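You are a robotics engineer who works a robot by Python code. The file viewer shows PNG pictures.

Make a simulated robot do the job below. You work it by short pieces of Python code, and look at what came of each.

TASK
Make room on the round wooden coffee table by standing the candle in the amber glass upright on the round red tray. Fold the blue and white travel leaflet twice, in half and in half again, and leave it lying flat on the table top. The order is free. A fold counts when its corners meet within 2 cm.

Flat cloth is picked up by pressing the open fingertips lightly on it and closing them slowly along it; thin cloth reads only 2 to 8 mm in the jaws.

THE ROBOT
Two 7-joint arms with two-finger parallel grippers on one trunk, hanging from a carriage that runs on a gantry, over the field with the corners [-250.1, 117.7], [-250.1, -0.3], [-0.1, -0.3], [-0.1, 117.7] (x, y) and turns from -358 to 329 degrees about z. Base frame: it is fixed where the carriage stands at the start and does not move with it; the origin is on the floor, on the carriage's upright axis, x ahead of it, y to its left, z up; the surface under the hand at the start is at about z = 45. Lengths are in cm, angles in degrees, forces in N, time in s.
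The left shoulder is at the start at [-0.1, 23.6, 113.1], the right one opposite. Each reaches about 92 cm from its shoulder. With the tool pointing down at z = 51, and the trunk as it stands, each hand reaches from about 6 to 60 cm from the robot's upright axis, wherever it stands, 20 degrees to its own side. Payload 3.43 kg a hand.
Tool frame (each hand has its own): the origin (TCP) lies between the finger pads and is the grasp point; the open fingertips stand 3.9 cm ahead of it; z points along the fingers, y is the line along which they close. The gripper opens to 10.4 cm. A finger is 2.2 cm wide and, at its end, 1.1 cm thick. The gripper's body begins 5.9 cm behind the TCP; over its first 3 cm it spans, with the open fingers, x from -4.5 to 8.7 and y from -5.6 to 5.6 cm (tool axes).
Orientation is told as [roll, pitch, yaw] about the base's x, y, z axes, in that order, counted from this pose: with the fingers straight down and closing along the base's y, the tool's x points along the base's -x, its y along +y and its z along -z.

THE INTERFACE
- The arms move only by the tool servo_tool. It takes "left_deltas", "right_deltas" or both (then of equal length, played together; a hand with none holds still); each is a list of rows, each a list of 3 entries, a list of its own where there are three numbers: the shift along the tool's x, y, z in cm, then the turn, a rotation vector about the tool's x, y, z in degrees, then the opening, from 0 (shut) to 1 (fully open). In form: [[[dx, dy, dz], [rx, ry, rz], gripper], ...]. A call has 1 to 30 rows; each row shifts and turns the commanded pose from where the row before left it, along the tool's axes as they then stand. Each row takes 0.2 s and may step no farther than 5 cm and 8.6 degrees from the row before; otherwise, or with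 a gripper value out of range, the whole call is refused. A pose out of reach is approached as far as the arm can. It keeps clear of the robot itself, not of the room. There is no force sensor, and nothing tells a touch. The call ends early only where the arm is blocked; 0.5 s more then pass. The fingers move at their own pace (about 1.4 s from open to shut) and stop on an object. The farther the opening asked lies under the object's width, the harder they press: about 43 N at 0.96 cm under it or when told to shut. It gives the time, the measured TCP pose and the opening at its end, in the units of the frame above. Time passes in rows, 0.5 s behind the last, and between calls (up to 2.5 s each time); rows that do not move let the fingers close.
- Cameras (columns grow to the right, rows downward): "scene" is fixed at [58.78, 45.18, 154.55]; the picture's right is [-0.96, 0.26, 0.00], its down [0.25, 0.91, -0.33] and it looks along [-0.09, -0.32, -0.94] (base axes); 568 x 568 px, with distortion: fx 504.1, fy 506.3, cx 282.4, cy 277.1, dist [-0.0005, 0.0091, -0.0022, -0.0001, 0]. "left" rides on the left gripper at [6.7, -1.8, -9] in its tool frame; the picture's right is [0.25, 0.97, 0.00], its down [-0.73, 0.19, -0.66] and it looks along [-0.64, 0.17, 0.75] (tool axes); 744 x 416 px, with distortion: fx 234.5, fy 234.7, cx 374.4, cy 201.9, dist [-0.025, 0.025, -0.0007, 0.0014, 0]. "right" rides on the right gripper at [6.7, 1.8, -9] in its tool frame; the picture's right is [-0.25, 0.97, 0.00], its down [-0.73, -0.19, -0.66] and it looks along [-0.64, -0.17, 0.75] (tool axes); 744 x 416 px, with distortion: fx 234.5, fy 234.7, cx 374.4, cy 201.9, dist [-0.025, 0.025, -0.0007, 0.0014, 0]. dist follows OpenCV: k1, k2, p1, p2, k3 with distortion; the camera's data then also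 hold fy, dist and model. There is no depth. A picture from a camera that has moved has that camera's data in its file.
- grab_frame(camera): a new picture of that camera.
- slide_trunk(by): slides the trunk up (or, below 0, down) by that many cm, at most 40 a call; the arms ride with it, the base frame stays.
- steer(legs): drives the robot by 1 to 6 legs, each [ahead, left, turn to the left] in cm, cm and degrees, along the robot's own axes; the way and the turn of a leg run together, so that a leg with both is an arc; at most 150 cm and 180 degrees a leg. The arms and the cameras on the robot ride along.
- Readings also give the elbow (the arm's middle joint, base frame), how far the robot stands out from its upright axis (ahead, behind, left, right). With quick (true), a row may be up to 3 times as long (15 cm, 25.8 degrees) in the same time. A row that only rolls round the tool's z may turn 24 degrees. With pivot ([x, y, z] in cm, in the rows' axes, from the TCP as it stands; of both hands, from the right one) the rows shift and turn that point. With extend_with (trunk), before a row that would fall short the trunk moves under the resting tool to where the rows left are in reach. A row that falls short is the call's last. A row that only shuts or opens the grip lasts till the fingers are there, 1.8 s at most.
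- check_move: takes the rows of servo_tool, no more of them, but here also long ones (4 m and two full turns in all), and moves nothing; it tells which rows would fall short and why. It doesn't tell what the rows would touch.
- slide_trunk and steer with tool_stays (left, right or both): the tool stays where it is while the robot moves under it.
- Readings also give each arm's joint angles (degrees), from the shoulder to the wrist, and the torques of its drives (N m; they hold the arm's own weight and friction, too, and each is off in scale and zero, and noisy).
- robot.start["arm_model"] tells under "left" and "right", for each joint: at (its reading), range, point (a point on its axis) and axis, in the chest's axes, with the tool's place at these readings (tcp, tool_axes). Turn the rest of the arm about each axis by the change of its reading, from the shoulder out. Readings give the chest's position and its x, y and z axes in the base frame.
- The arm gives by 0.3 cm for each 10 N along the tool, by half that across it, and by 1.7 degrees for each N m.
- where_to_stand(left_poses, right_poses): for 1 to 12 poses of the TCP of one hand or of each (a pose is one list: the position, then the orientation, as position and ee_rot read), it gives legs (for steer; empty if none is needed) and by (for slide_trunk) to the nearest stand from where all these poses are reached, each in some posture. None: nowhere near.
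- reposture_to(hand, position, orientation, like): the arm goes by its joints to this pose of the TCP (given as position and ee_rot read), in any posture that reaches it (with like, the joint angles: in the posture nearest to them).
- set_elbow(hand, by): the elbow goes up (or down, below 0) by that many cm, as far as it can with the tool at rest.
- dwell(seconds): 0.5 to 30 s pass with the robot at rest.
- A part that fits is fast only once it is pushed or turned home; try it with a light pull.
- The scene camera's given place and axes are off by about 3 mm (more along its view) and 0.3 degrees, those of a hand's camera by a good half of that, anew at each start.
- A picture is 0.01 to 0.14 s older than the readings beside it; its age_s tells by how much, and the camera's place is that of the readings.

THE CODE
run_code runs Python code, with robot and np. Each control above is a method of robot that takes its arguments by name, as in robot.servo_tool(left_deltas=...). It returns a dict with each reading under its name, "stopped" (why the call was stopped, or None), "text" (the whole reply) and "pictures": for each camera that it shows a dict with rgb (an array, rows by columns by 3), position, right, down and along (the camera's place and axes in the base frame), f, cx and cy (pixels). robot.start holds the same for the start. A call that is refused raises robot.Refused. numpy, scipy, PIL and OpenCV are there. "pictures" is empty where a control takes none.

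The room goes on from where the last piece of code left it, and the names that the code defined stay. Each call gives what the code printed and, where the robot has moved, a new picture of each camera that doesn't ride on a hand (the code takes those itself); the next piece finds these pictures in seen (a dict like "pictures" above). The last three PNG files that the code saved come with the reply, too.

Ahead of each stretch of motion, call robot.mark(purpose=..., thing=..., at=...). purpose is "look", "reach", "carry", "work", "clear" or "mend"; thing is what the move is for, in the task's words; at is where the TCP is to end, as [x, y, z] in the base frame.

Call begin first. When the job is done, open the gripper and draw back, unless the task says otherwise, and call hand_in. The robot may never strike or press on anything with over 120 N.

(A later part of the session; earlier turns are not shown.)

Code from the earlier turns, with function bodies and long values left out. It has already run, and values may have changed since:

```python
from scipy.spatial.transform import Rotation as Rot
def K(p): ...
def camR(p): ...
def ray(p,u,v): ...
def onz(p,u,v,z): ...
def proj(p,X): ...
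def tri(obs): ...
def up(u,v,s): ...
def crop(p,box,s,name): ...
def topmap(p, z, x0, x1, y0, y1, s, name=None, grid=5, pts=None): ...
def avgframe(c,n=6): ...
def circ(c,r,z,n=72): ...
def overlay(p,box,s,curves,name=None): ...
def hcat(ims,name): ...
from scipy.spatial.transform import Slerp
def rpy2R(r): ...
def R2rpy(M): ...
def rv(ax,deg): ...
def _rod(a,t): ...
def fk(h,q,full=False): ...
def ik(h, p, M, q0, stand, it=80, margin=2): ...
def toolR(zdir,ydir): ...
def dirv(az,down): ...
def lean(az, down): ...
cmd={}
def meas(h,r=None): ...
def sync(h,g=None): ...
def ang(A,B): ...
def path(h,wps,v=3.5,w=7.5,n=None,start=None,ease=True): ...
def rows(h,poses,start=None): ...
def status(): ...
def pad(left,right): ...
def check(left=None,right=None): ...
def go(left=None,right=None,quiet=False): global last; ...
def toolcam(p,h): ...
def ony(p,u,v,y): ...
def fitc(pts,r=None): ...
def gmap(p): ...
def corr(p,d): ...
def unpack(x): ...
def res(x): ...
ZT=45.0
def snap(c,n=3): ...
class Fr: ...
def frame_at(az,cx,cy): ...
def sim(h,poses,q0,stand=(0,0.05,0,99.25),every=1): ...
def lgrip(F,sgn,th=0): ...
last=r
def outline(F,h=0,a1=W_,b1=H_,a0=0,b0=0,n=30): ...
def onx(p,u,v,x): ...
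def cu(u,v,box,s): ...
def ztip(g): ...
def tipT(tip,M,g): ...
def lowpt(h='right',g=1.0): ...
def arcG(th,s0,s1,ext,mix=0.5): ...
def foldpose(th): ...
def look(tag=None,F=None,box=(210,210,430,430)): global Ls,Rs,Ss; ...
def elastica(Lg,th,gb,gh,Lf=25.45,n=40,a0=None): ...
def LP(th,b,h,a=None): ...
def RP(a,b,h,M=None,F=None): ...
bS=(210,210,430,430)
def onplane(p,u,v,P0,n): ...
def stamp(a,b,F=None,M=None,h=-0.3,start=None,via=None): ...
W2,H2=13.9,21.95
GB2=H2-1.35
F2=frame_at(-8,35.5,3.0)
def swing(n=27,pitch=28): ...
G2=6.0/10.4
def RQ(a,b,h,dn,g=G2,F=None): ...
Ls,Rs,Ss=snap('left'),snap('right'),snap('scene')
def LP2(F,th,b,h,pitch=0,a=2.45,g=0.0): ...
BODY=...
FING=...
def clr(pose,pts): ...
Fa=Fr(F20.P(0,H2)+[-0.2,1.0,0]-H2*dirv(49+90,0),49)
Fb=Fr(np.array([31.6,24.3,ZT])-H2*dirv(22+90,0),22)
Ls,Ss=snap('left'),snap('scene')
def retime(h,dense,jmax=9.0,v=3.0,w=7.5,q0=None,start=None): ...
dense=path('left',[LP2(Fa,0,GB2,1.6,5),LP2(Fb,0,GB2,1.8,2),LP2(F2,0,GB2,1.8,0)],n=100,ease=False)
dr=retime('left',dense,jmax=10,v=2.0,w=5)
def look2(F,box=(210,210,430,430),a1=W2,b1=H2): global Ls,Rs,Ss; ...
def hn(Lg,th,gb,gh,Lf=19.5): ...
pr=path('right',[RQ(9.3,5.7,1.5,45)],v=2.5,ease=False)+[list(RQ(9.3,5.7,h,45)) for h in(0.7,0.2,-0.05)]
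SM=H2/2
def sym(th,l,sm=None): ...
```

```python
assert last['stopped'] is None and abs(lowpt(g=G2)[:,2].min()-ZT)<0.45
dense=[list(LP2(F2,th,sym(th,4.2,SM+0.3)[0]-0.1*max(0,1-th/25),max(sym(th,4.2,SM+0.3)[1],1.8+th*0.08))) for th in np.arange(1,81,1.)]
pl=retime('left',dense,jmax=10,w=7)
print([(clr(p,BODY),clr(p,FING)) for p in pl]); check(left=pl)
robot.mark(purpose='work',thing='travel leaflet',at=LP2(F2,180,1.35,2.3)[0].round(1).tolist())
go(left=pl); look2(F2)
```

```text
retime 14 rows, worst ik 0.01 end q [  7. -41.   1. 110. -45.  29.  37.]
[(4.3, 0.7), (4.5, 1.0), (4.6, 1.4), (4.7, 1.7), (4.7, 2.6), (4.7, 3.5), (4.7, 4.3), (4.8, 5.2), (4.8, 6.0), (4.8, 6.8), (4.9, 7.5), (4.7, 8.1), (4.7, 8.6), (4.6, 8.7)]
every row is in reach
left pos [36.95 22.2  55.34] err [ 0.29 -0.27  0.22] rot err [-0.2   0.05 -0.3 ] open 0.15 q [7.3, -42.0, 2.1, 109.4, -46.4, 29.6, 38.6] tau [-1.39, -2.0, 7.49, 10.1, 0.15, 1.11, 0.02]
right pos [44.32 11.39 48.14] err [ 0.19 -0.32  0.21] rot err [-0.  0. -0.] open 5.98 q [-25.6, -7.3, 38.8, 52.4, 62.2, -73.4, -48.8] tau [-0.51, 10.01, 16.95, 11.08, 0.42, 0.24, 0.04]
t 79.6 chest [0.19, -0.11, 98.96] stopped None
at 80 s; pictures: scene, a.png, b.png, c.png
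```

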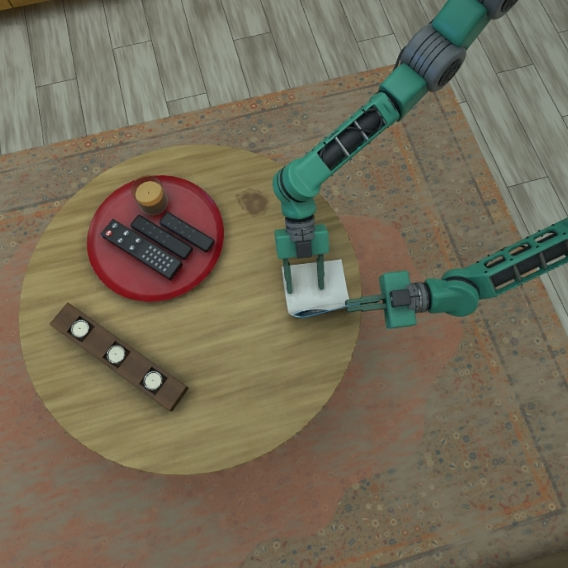

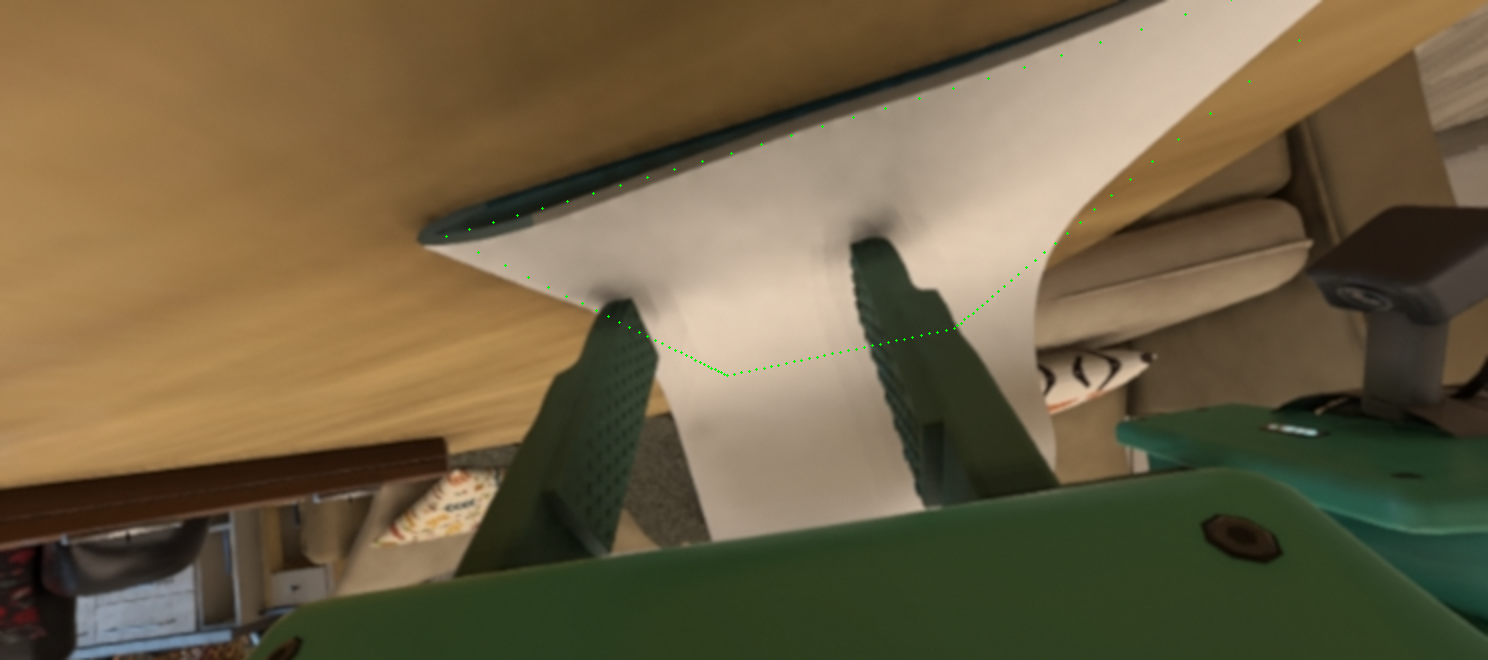

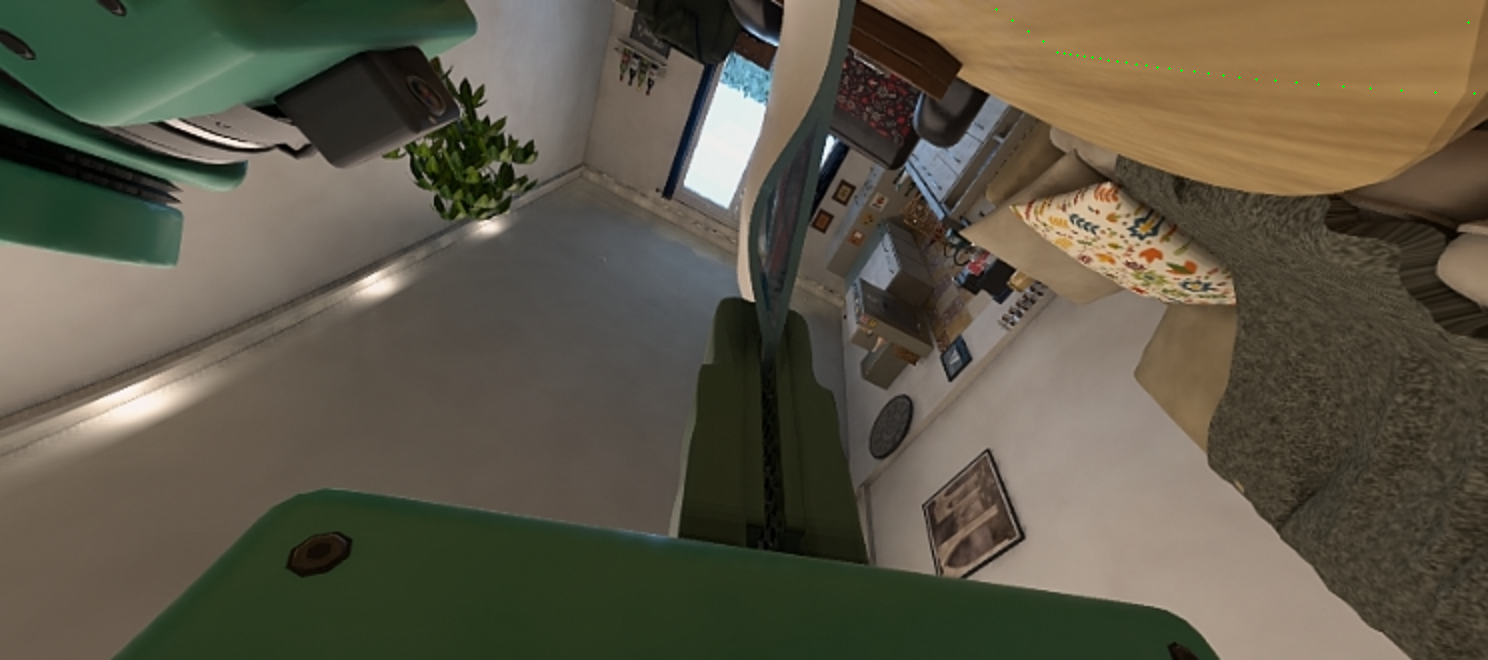

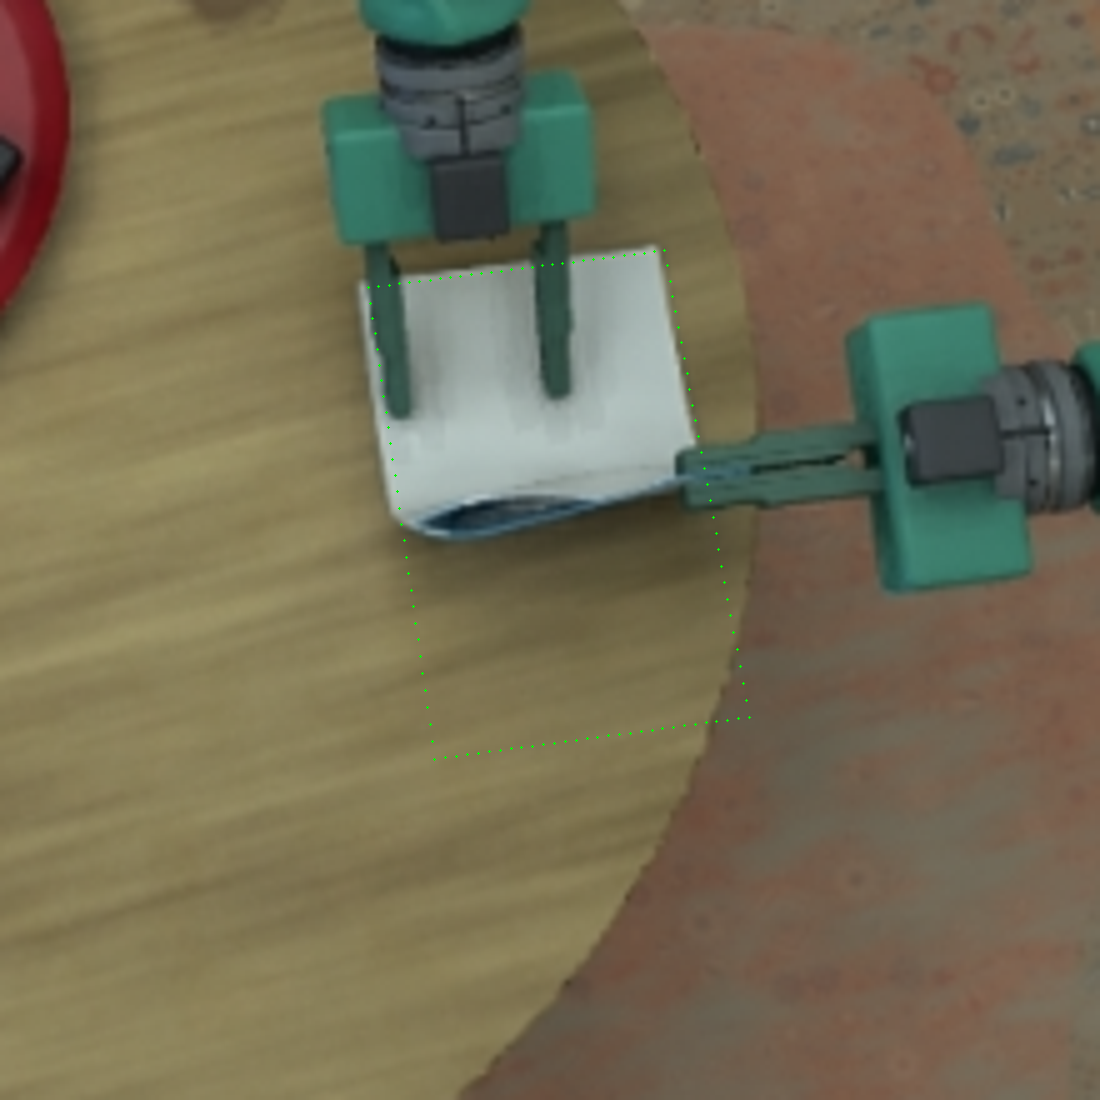

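```python
dense=path('left',[LP2(F2,100,11.5,10.4),LP2(F2,120,9.2,9.9),LP2(F2,140,7.2,8.8),LP2(F2,160,5.5,7.3),LP2(F2,175,4.7,6.0)],n=100,ease=False)
pl=retime('left',dense,jmax=12,w=7)
print([(clr(p,BODY),clr(p,FING)) for p in pl]); check(left=pl+[list(LP2(F2,195,1.35,3)),list(LP2(F2,182,1.35,2.3))])
go(left=pl); look2(F2)
```

```text
retime 17 rows, worst ik 0.02 end q [ -27.  -37.   -1.  102.   29.   37. -128.]
[(4.6, 8.9), (4.5, 9.2), (4.4, 9.2), (4.4, 9.0), (4.4, 8.8), (4.4, 8.6), (4.4, 8.3), (4.4, 8.0), (4.2, 7.6), (3.6, 7.2), (3.1, 6.7), (2.7, 6.2), (2.3, 5.7), (2.1, 5.2), (2.0, 4.7), (1.9, 4.3), (1.9, 4.1)]
every row is in reach
left pos [35.64 12.96 51.07] err [ 0.26 -0.41  0.07] rot err [-0.11 -0.08 -0.39] open 0.15 q [-26.8, -37.3, 0.7, 101.0, 28.6, 36.0, -127.8] tau [-1.73, -1.7, 6.99, 9.68, -0.49, 0.77, -0.04]
right pos [44.32 11.38 48.14] err [ 0.19 -0.33  0.21] rot err [-0.  0. -0.] open 5.98 q [-25.6, -7.3, 38.8, 52.4, 62.2, -73.4, -48.8] tau [-0.12, 9.91, 17.49, 11.61, 0.43, 0.23, 0.02]
t 83.4 chest [0.21, -0.13, 98.96] stopped None
at 83 s; pictures: scene, a.png, b.png, c.png
```

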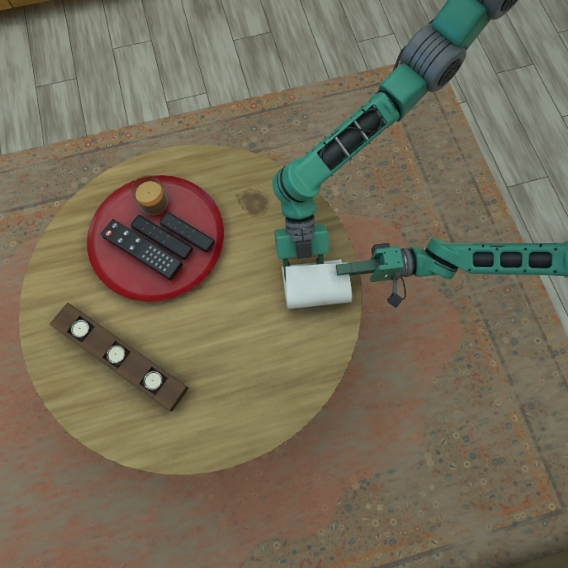

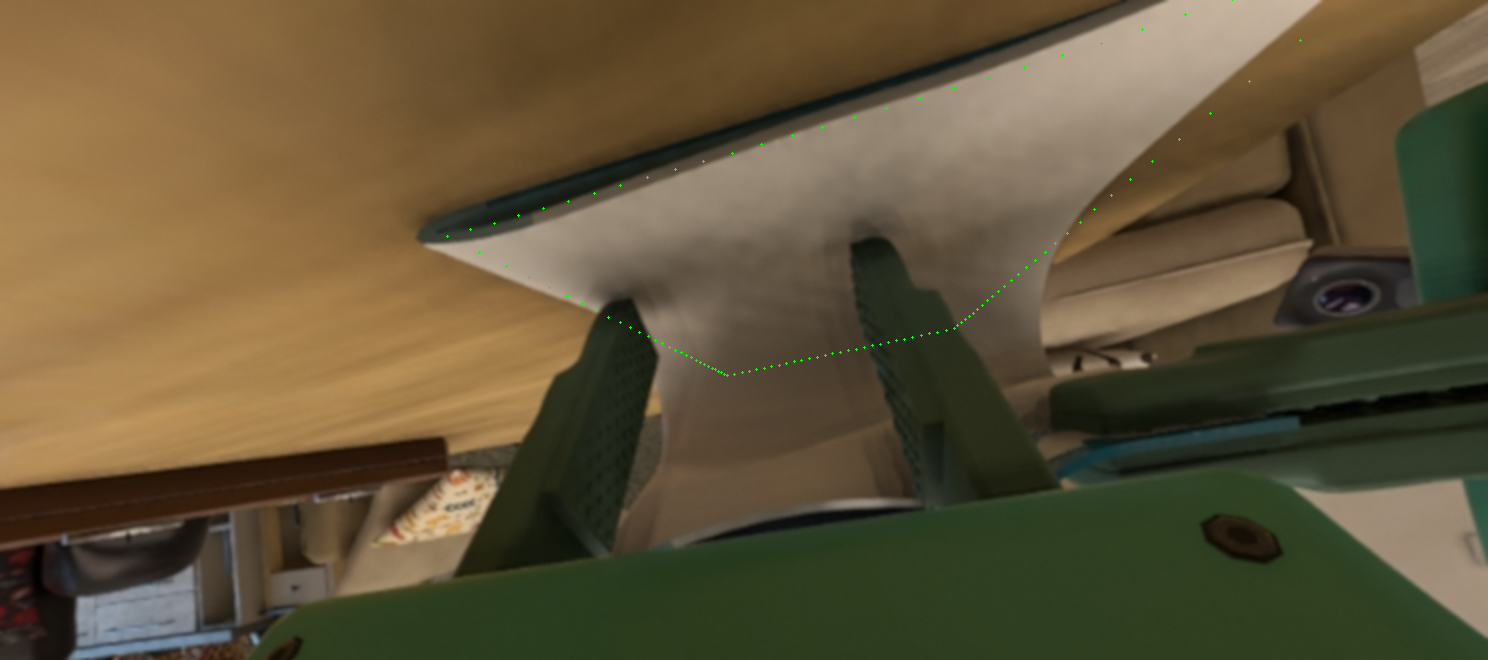

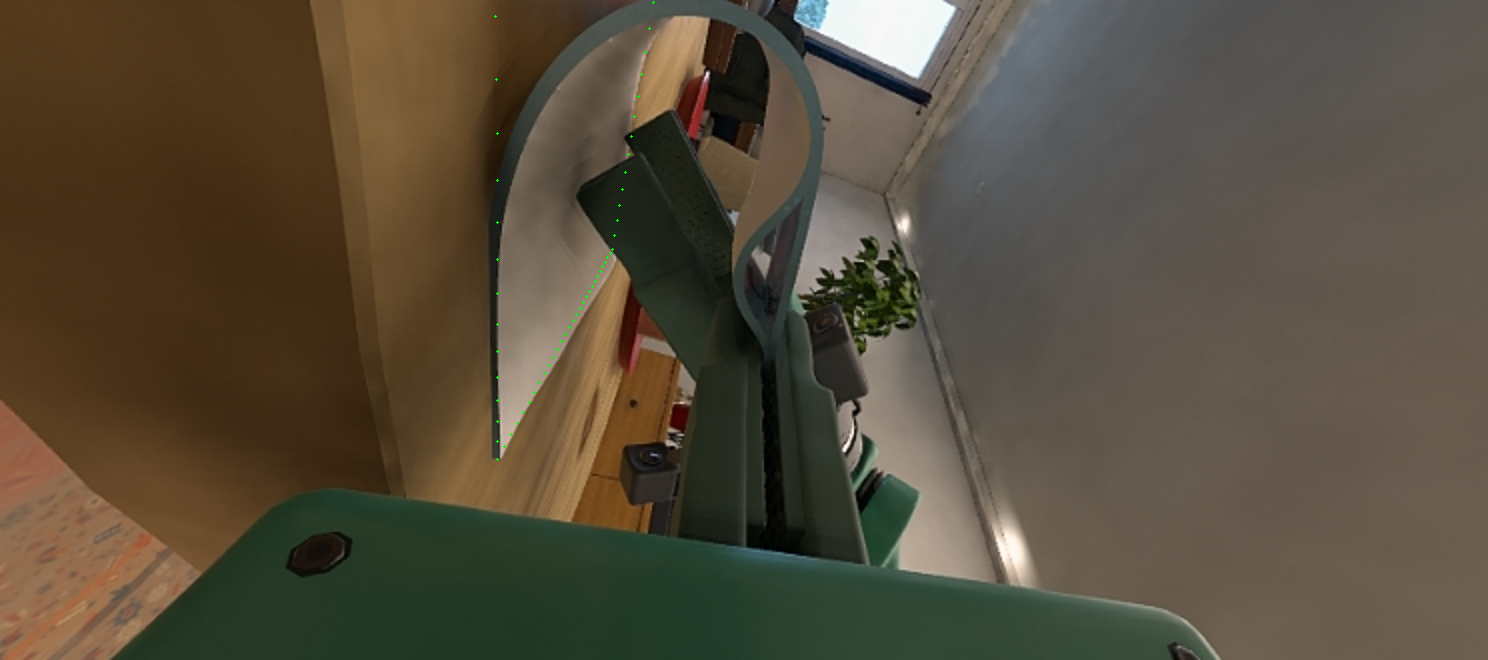

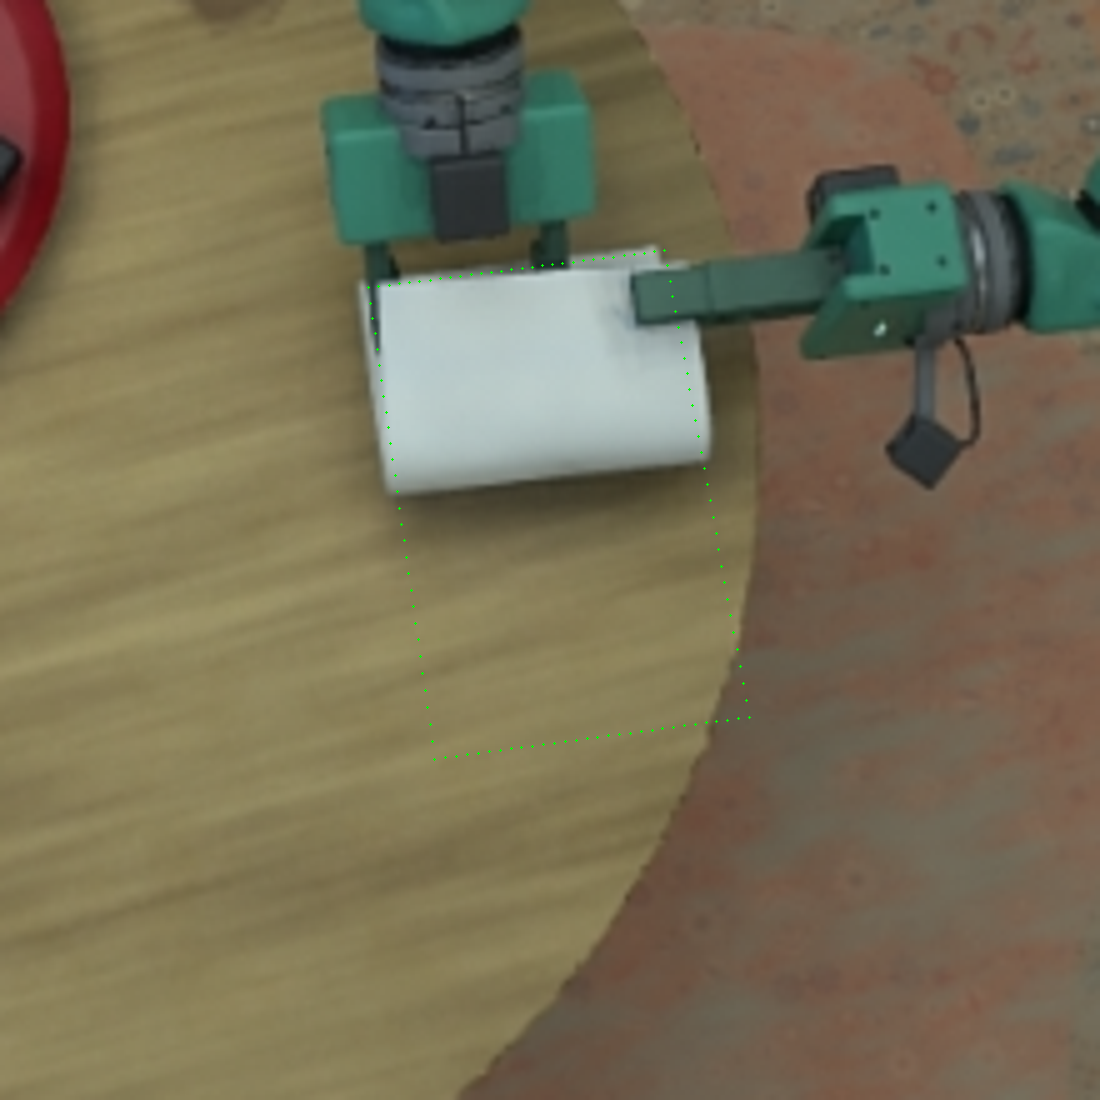

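```python
pr=path('right',[RQ(9.3,5.0,0.9,45),RQ(9.2,0.8,3.0,47),RQ(9.0,-2.4,5.8,56),RQ(8.8,0.3,8.2,70),RQ(8.6,5.2,7.0,80)],v=2.6)
tr=[F2.loc(p+M@[-1.1,0,ztip(G2)]).round(1).tolist() for p,M,g in pr]; print(len(pr),tr)
k=[i for i,t in enumerate(tr) if t[2]>7.2][0]
pl=[list(cmd['left'])]*k+path('left',[LP2(F2,190,1.35,3.6)],n=6)
print(k,[(clr(p,BODY),clr(p,FING)) for p in pl[k:]],[clr(p,BODY*[1,-1,1]) for p in pr])
check(left=pl,right=pr+[list(RQ(8.6,10,0,80)),list(RQ(4.5,10,0,80)),list(RQ(10,10,0,80))])
robot.mark(purpose='work',thing='travel leaflet',at=RQ(8.6,10,0.3,80)[0].round(1).tolist())
go(left=pl,right=pr); look2(F2)
```

```text
11 [[9.3, 6.9, 2.0], [9.3, 5.6, 3.1], [9.2, 3.5, 3.9], [9.1, 1.5, 5.1], [9.0, -0.3, 6.6], [9.0, -0.2, 7.8], [8.9, 1.4, 8.8], [8.8, 3.2, 8.9], [8.7, 5.1, 8.5], [8.6, 6.8, 7.7], [8.6, 7.4, 7.4]]
5 [(1.8, 3.9), (1.8, 3.5), (1.8, 3.1), (1.8, 2.6), (1.8, 2.0), (1.8, 1.8)] [2.8, 4.0, 5.1, 7.0, 9.7, 12.5, 15.1, 16.2, 16.2, 15.8, 15.6]
every row is in reach
left pos [35.05  9.75 48.6 ] err [ 0.14 -0.3   0.  ] rot err [ 0.09 -0.11  0.08] open 0.15 q [-38.3, -33.1, 1.1, 94.0, 39.1, 46.9, -156.0] tau [-0.83, -0.22, 7.36, 8.94, -0.76, 0.61, 0.01]
right pos [43.39 13.19 55.28] err [-0.25 -0.07  0.02] rot err [-0.18  0.13 -0.18] open 6.03 q [-37.9, 4.1, 49.5, 42.5, 41.6, -108.1, -9.0] tau [-0.17, 13.93, 22.02, 13.22, 0.18, 0.22, 0.03]
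t 86.9 chest [0.18, -0.11, 98.96] stopped None
at 87 s; pictures: scene, a.png, b.png, c.png
```

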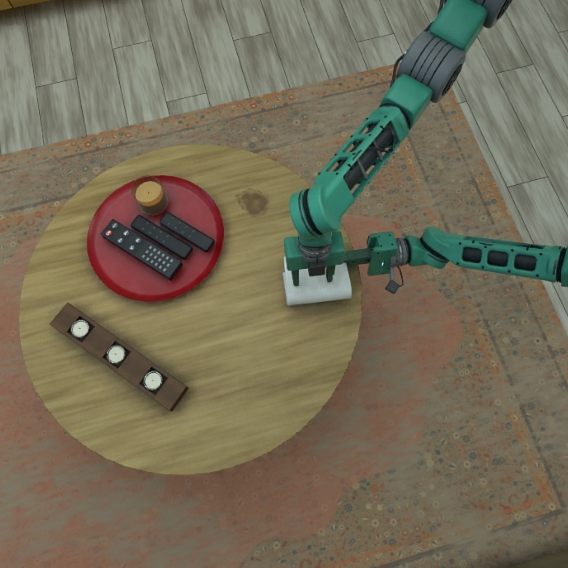

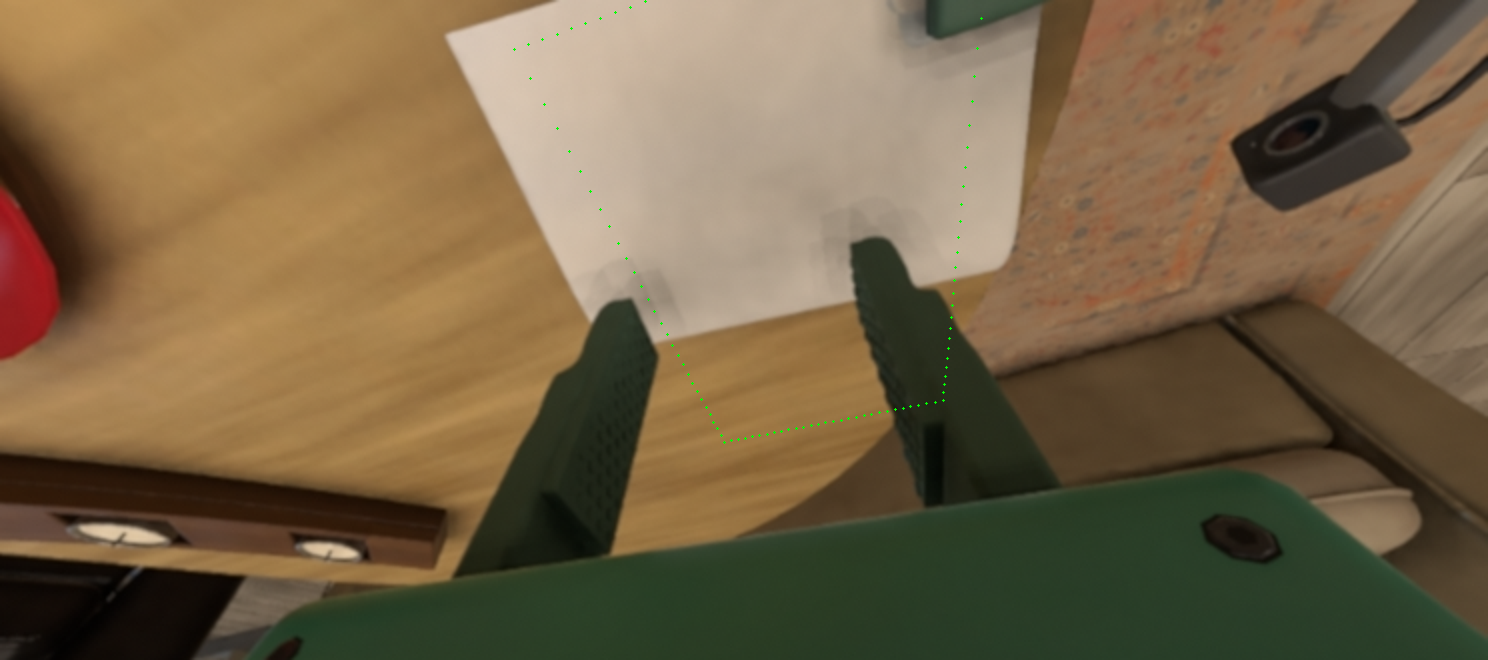

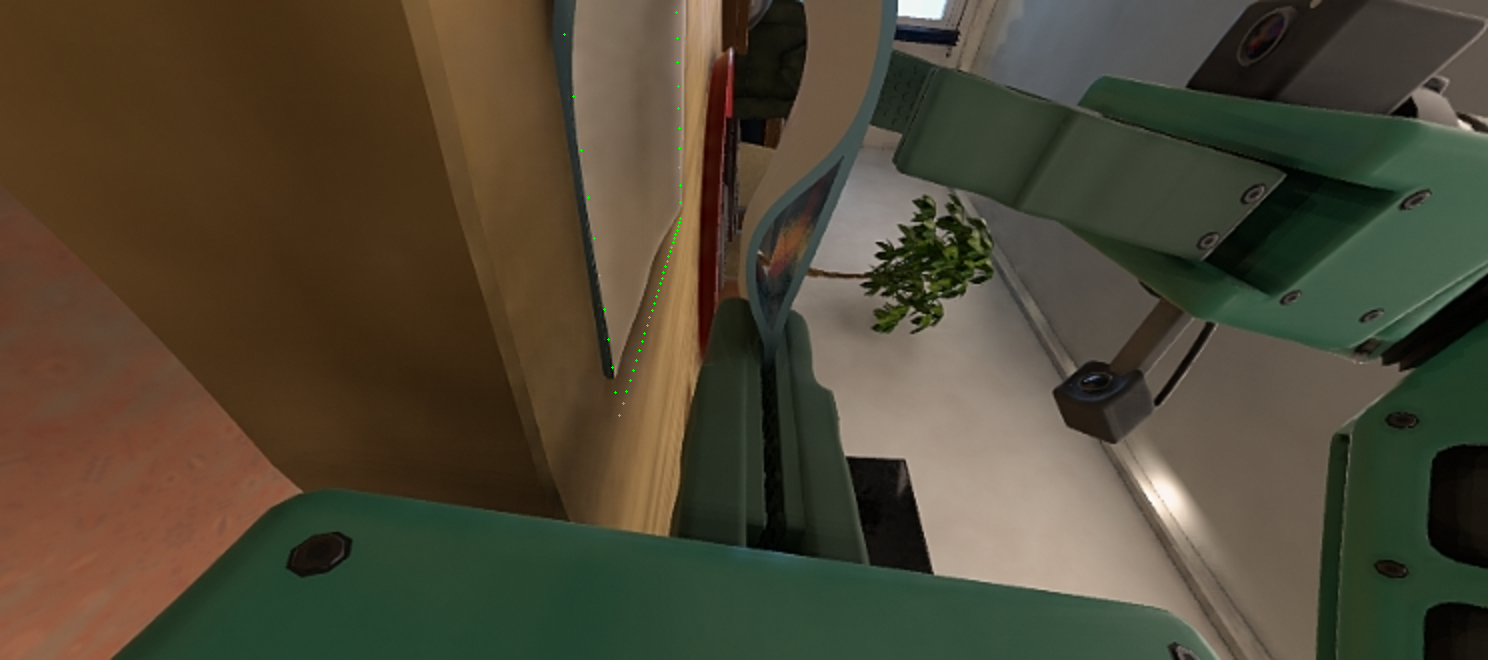

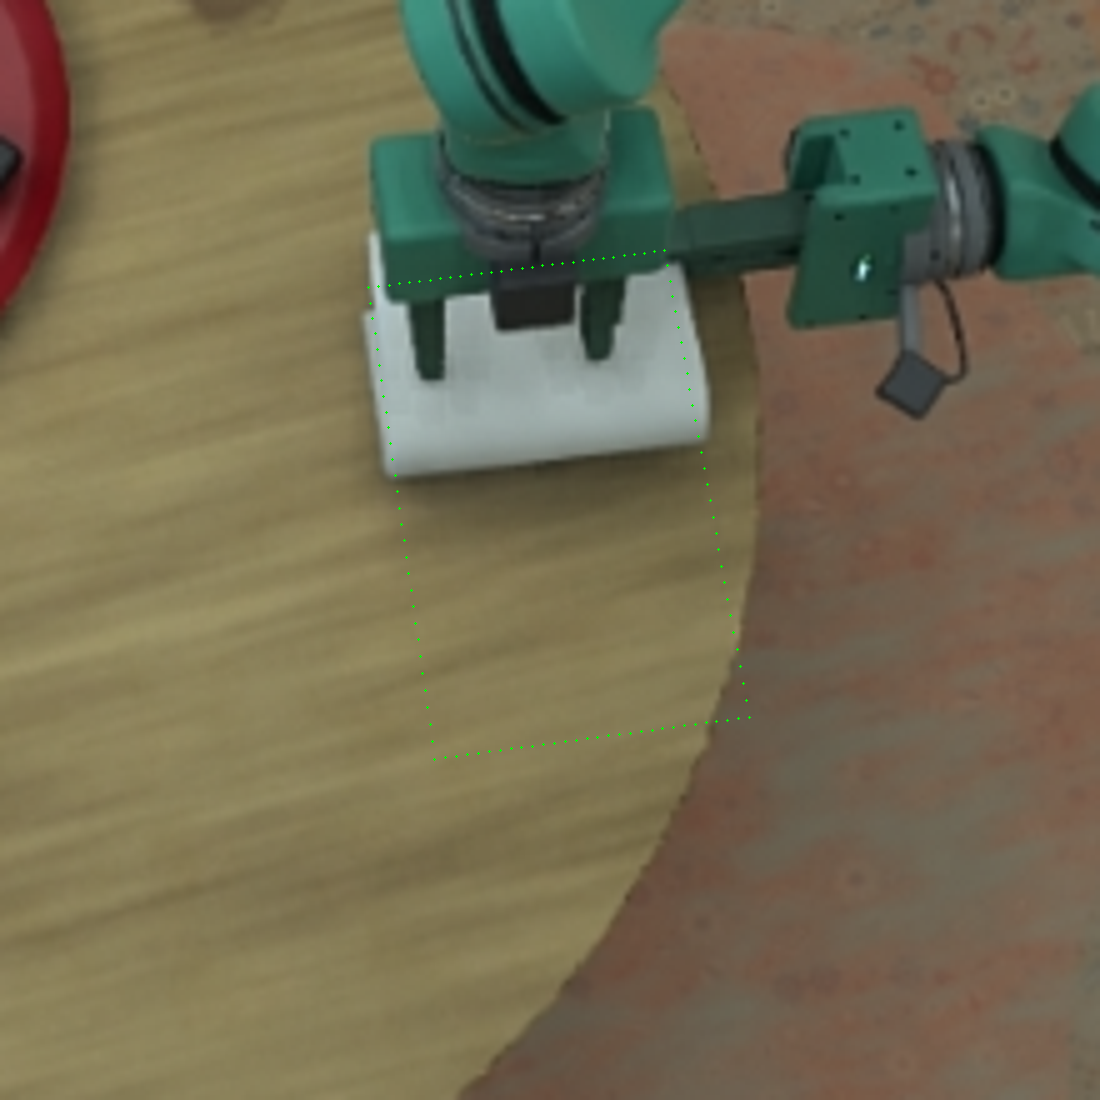

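```python
print('low near',F2.loc(onz(Ls,*up(612,378,2),ZT+0.05)),F2.loc(onplane(Ls,*up(612,378,2),F2.P(0.25,0),F2.e1)))
print('low far',F2.loc(onz(Ss,*cu(364,313,bS,5),ZT+0.3)),[ (F2.loc(x),e) for x,e in [tri([(Ss,*cu(364,313,bS,5)),(Ls,*up(682,207,2))])]])
X,e=tri([(Ss,*cu(370,233,bS,5)),(Rs,*up(446,35,2))]); print('top far',F2.loc(X),e)
p,M=meas('left'); print('held',F2.loc(p+M@[-1.35,0,-0.4]))
for uv in[(388,476),(707,440)]: print('nose',F2.loc(onz(Ss,*cu(*uv,bS,5),ZT+2.3)))
overlay(Ls,(270,60,420,220),7,[],'a.png'); overlay(Ss,(270,245,365,312),12,[],'b.png')
```

```text
low near [0.37 0.89 0.05] [0.25 0.99 0.09]
low far [14.26  1.26  0.3 ] [(array([14.15,  0.83,  0.15]), [0.37, 0.37])]
top far [13.66 -1.14  4.09] [0.01, 0.01]
held [ 0.18 -0.26  3.36]
nose [14.29  9.66  2.3 ]
nose [-0.    9.89  2.3 ]
at 87 s; pictures: a.png, b.png
```

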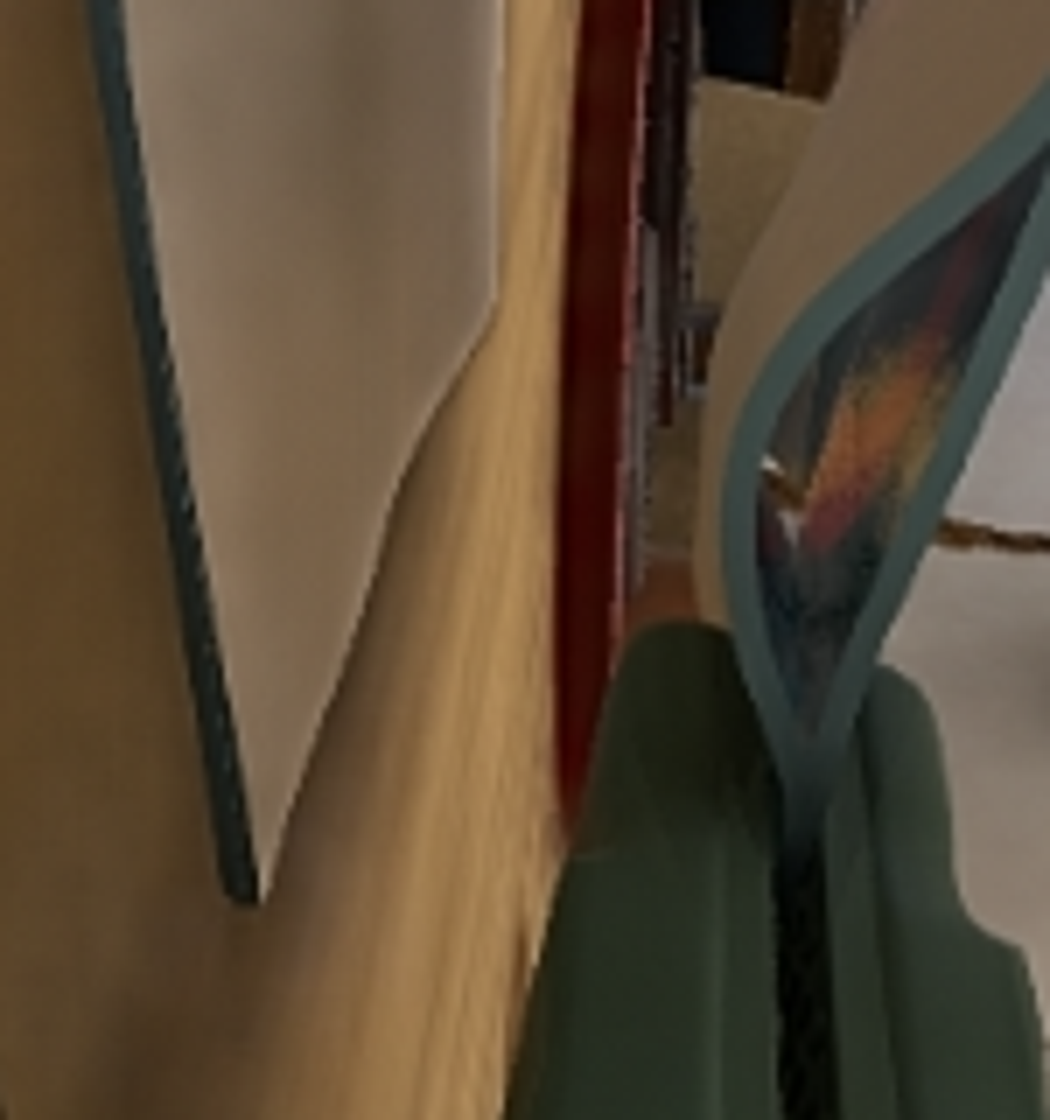

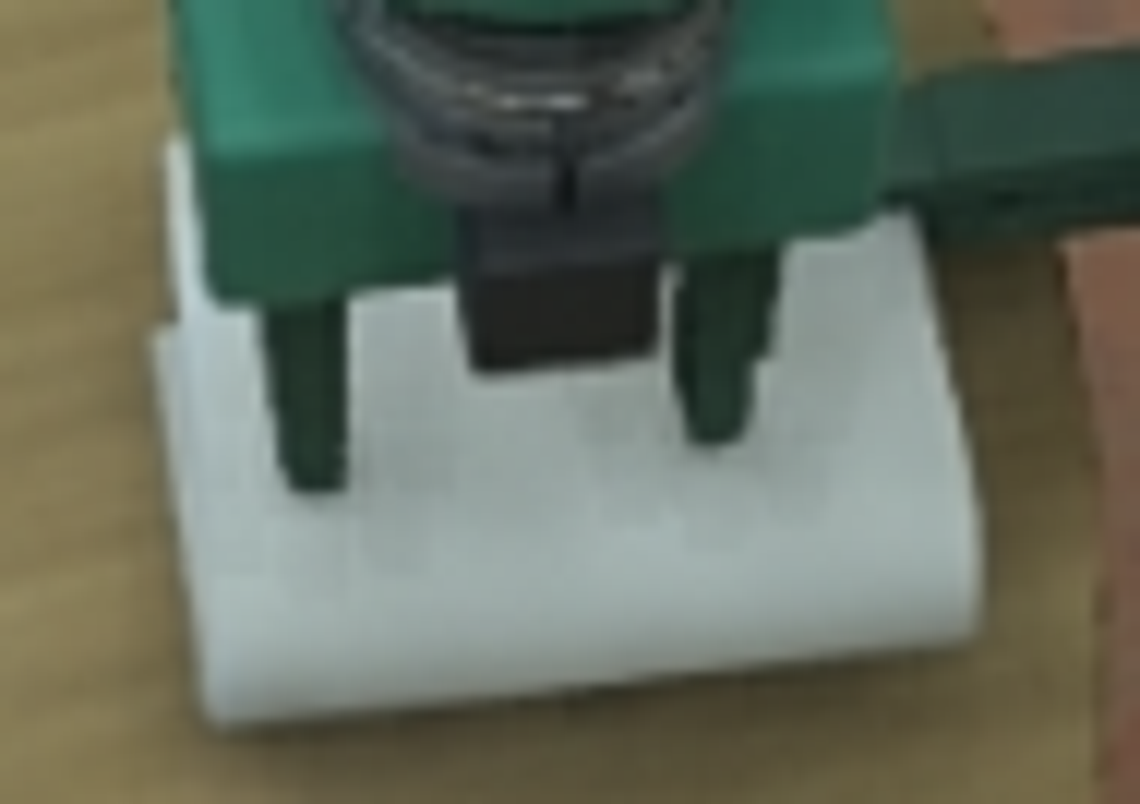

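```python
F2b=Fr(F2.P(0.1,1.35),F2.az+2.5)
pl=path('left',[LP2(F2b,186,1.35,3.0)],n=5)
pr=[list(cmd['right'])]*2+path('right',[RQ(8.8,7.4,4.8,80),RQ(8.8,8.8,3.2,80),RQ(8.8,9.6,2.3,80)],v=1.3)
print([(clr(p,BODY),clr(p,FING)) for p in pl])
go(left=pl,right=pr); look2(F2)
overlay(Ss,(270,245,365,312),12,[],'c.png')
```

```text
[(1.8, 1.7), (1.8, 1.6), (1.7, 1.4), (1.7, 1.3), (1.7, 1.2)]
left pos [35.41 11.12 48.01] err [ 0.27 -0.28  0.01] rot err [-0.02 -0.2  -0.32] open 0.15 q [-36.4, -32.4, 0.6, 92.9, 38.2, 48.1, -151.4] tau [-0.57, -0.71, 7.19, 9.32, -0.81, 0.53, 0.03]
right pos [44.22 17.62 50.52] err [-0.23  0.03 -0.04] rot err [-0.28  0.14 -0.08] open 6.03 q [-40.9, 17.9, 36.8, 32.6, 35.7, -95.9, -12.7] tau [-0.28, 15.77, 21.43, 13.37, 0.13, 0.26, -0.04]
t 89.1 chest [0.15, -0.07, 98.96] stopped None
at 89 s; pictures: scene, a.png, b.png, c.png
```

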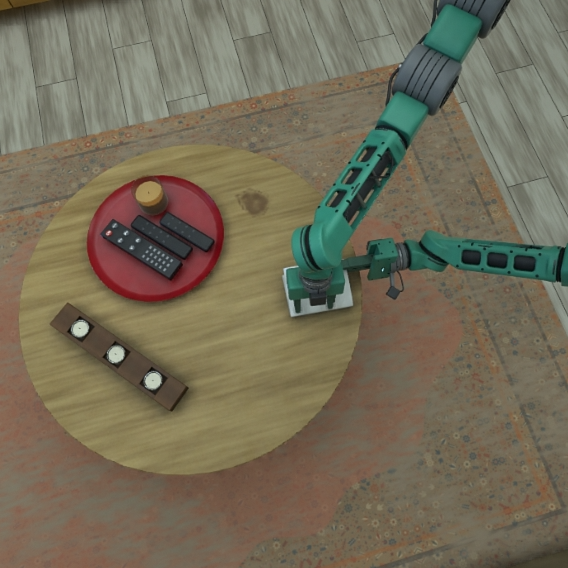

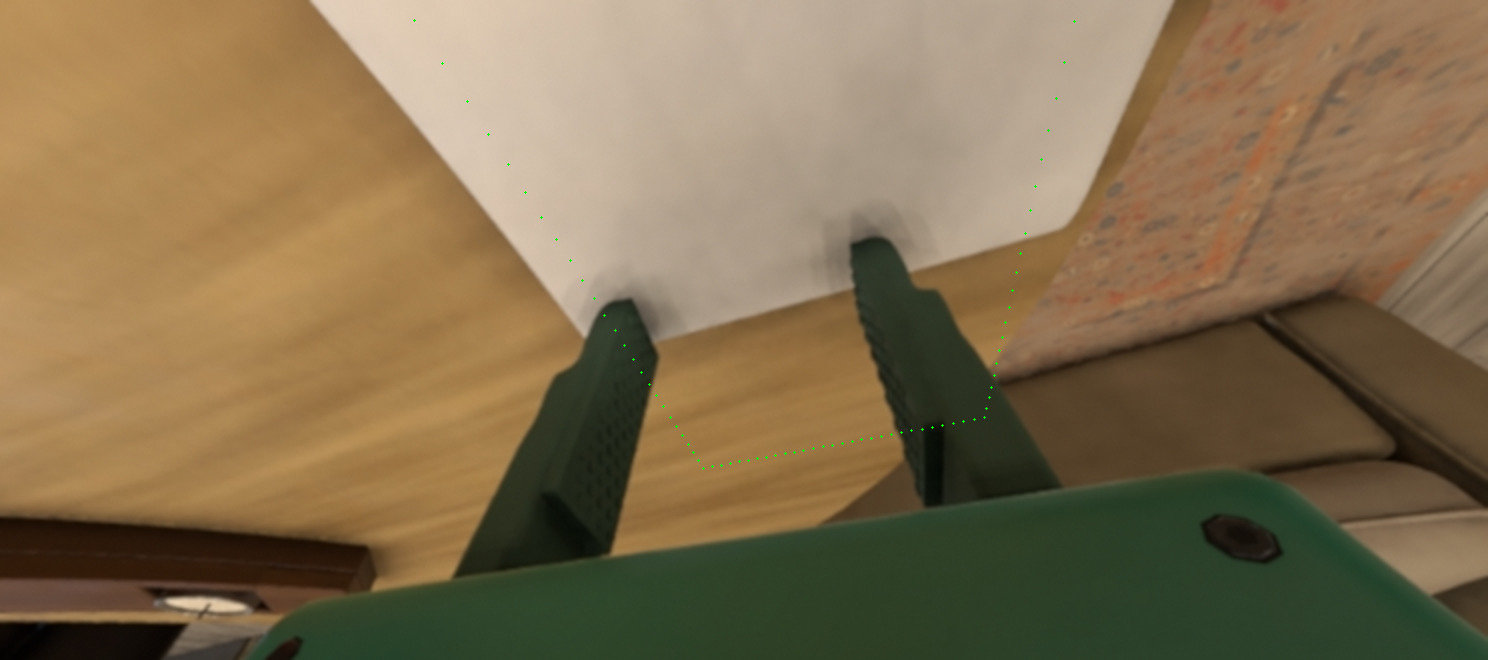

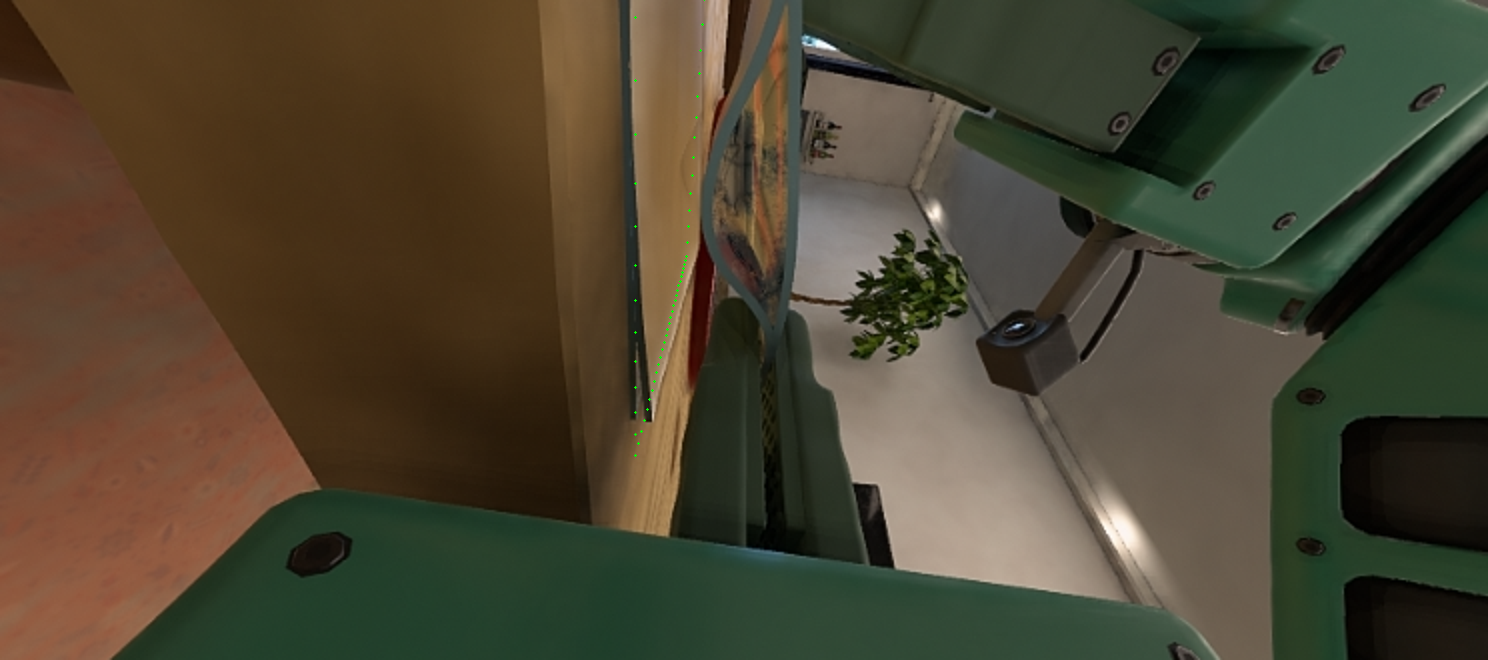

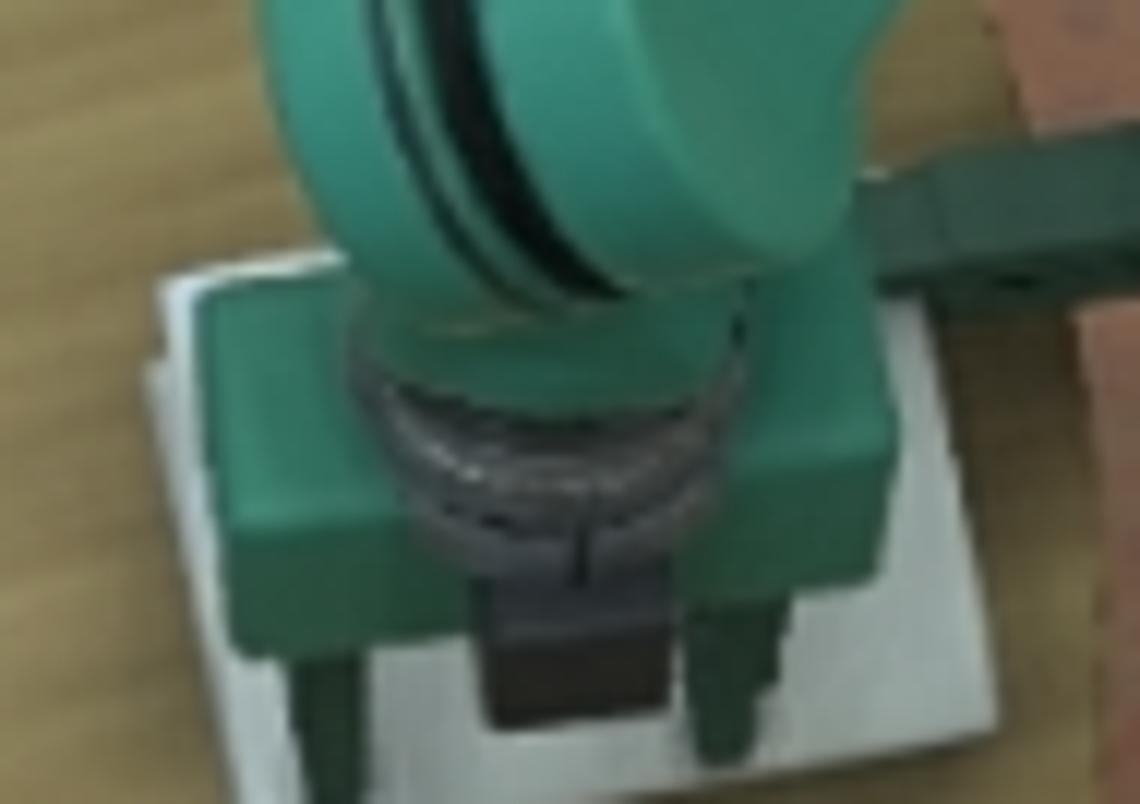

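```python
bS2=(270,245,365,312)
print('low near',F2.loc(onz(Ls,*up(633,418,2),ZT+0.0)),F2.loc(onplane(Ls,*up(633,418,2),F2.P(0.3,0),F2.e1)),F2.loc(onplane(Ls,*up(649,420,2),F2.P(0.3,0),F2.e1)))
print('low far',F2.loc(onz(Ss,*cu(146,370,bS2,12),ZT+0.3)))
for h in(1,2,2.5,3): print('top far',F2.loc(onz(Ss,*cu(160,285,bS2,12),ZT+h)))
p,M=meas('left'); print('held',F2.loc(p+M@[-1.35,0,-0.4]))
print('far edge in right cam',[F2.loc(onz(Rs,*up(*q,2),ZT+2.3)) for q in[(311,0),(450,168),(586,337),(660,342),(1066,228),(1172,0)]])
print([F2.loc(x) for x in lowpt(g=G2)])
overlay(Ls,(290,60,420,220),7,[],'a.png'); overlay(Ss,(270,250,365,330),12,[],'b.png')
```

```text
low near [0.83 0.56 0.  ] [0.3  1.04 0.1 ] [0.3  1.03 0.51]
low far [14.52  2.    0.3 ]
top far [14.06  0.58  1.  ]
top far [14.1   0.94  2.  ]
top far [14.13  1.12  2.5 ]
top far [14.15  1.3   3.  ]
held [0.4  1.12 2.87]
far edge in right cam [array([14.2 ,  2.31,  2.3 ]), array([14.02,  5.16,  2.3 ]), array([13.71, 10.49,  2.3 ]), array([11.64, 11.34,  2.3 ]), array([ 0.09, 10.67,  2.3 ]), array([-0.49,  6.27,  2.3 ])]
[array([12.06, 11.75,  2.63]), array([ 5.06, 11.76,  2.64]), array([12.06,  9.58,  2.26]), array([5.06, 9.59, 2.27])]
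at 89 s; pictures: a.png, b.png
```

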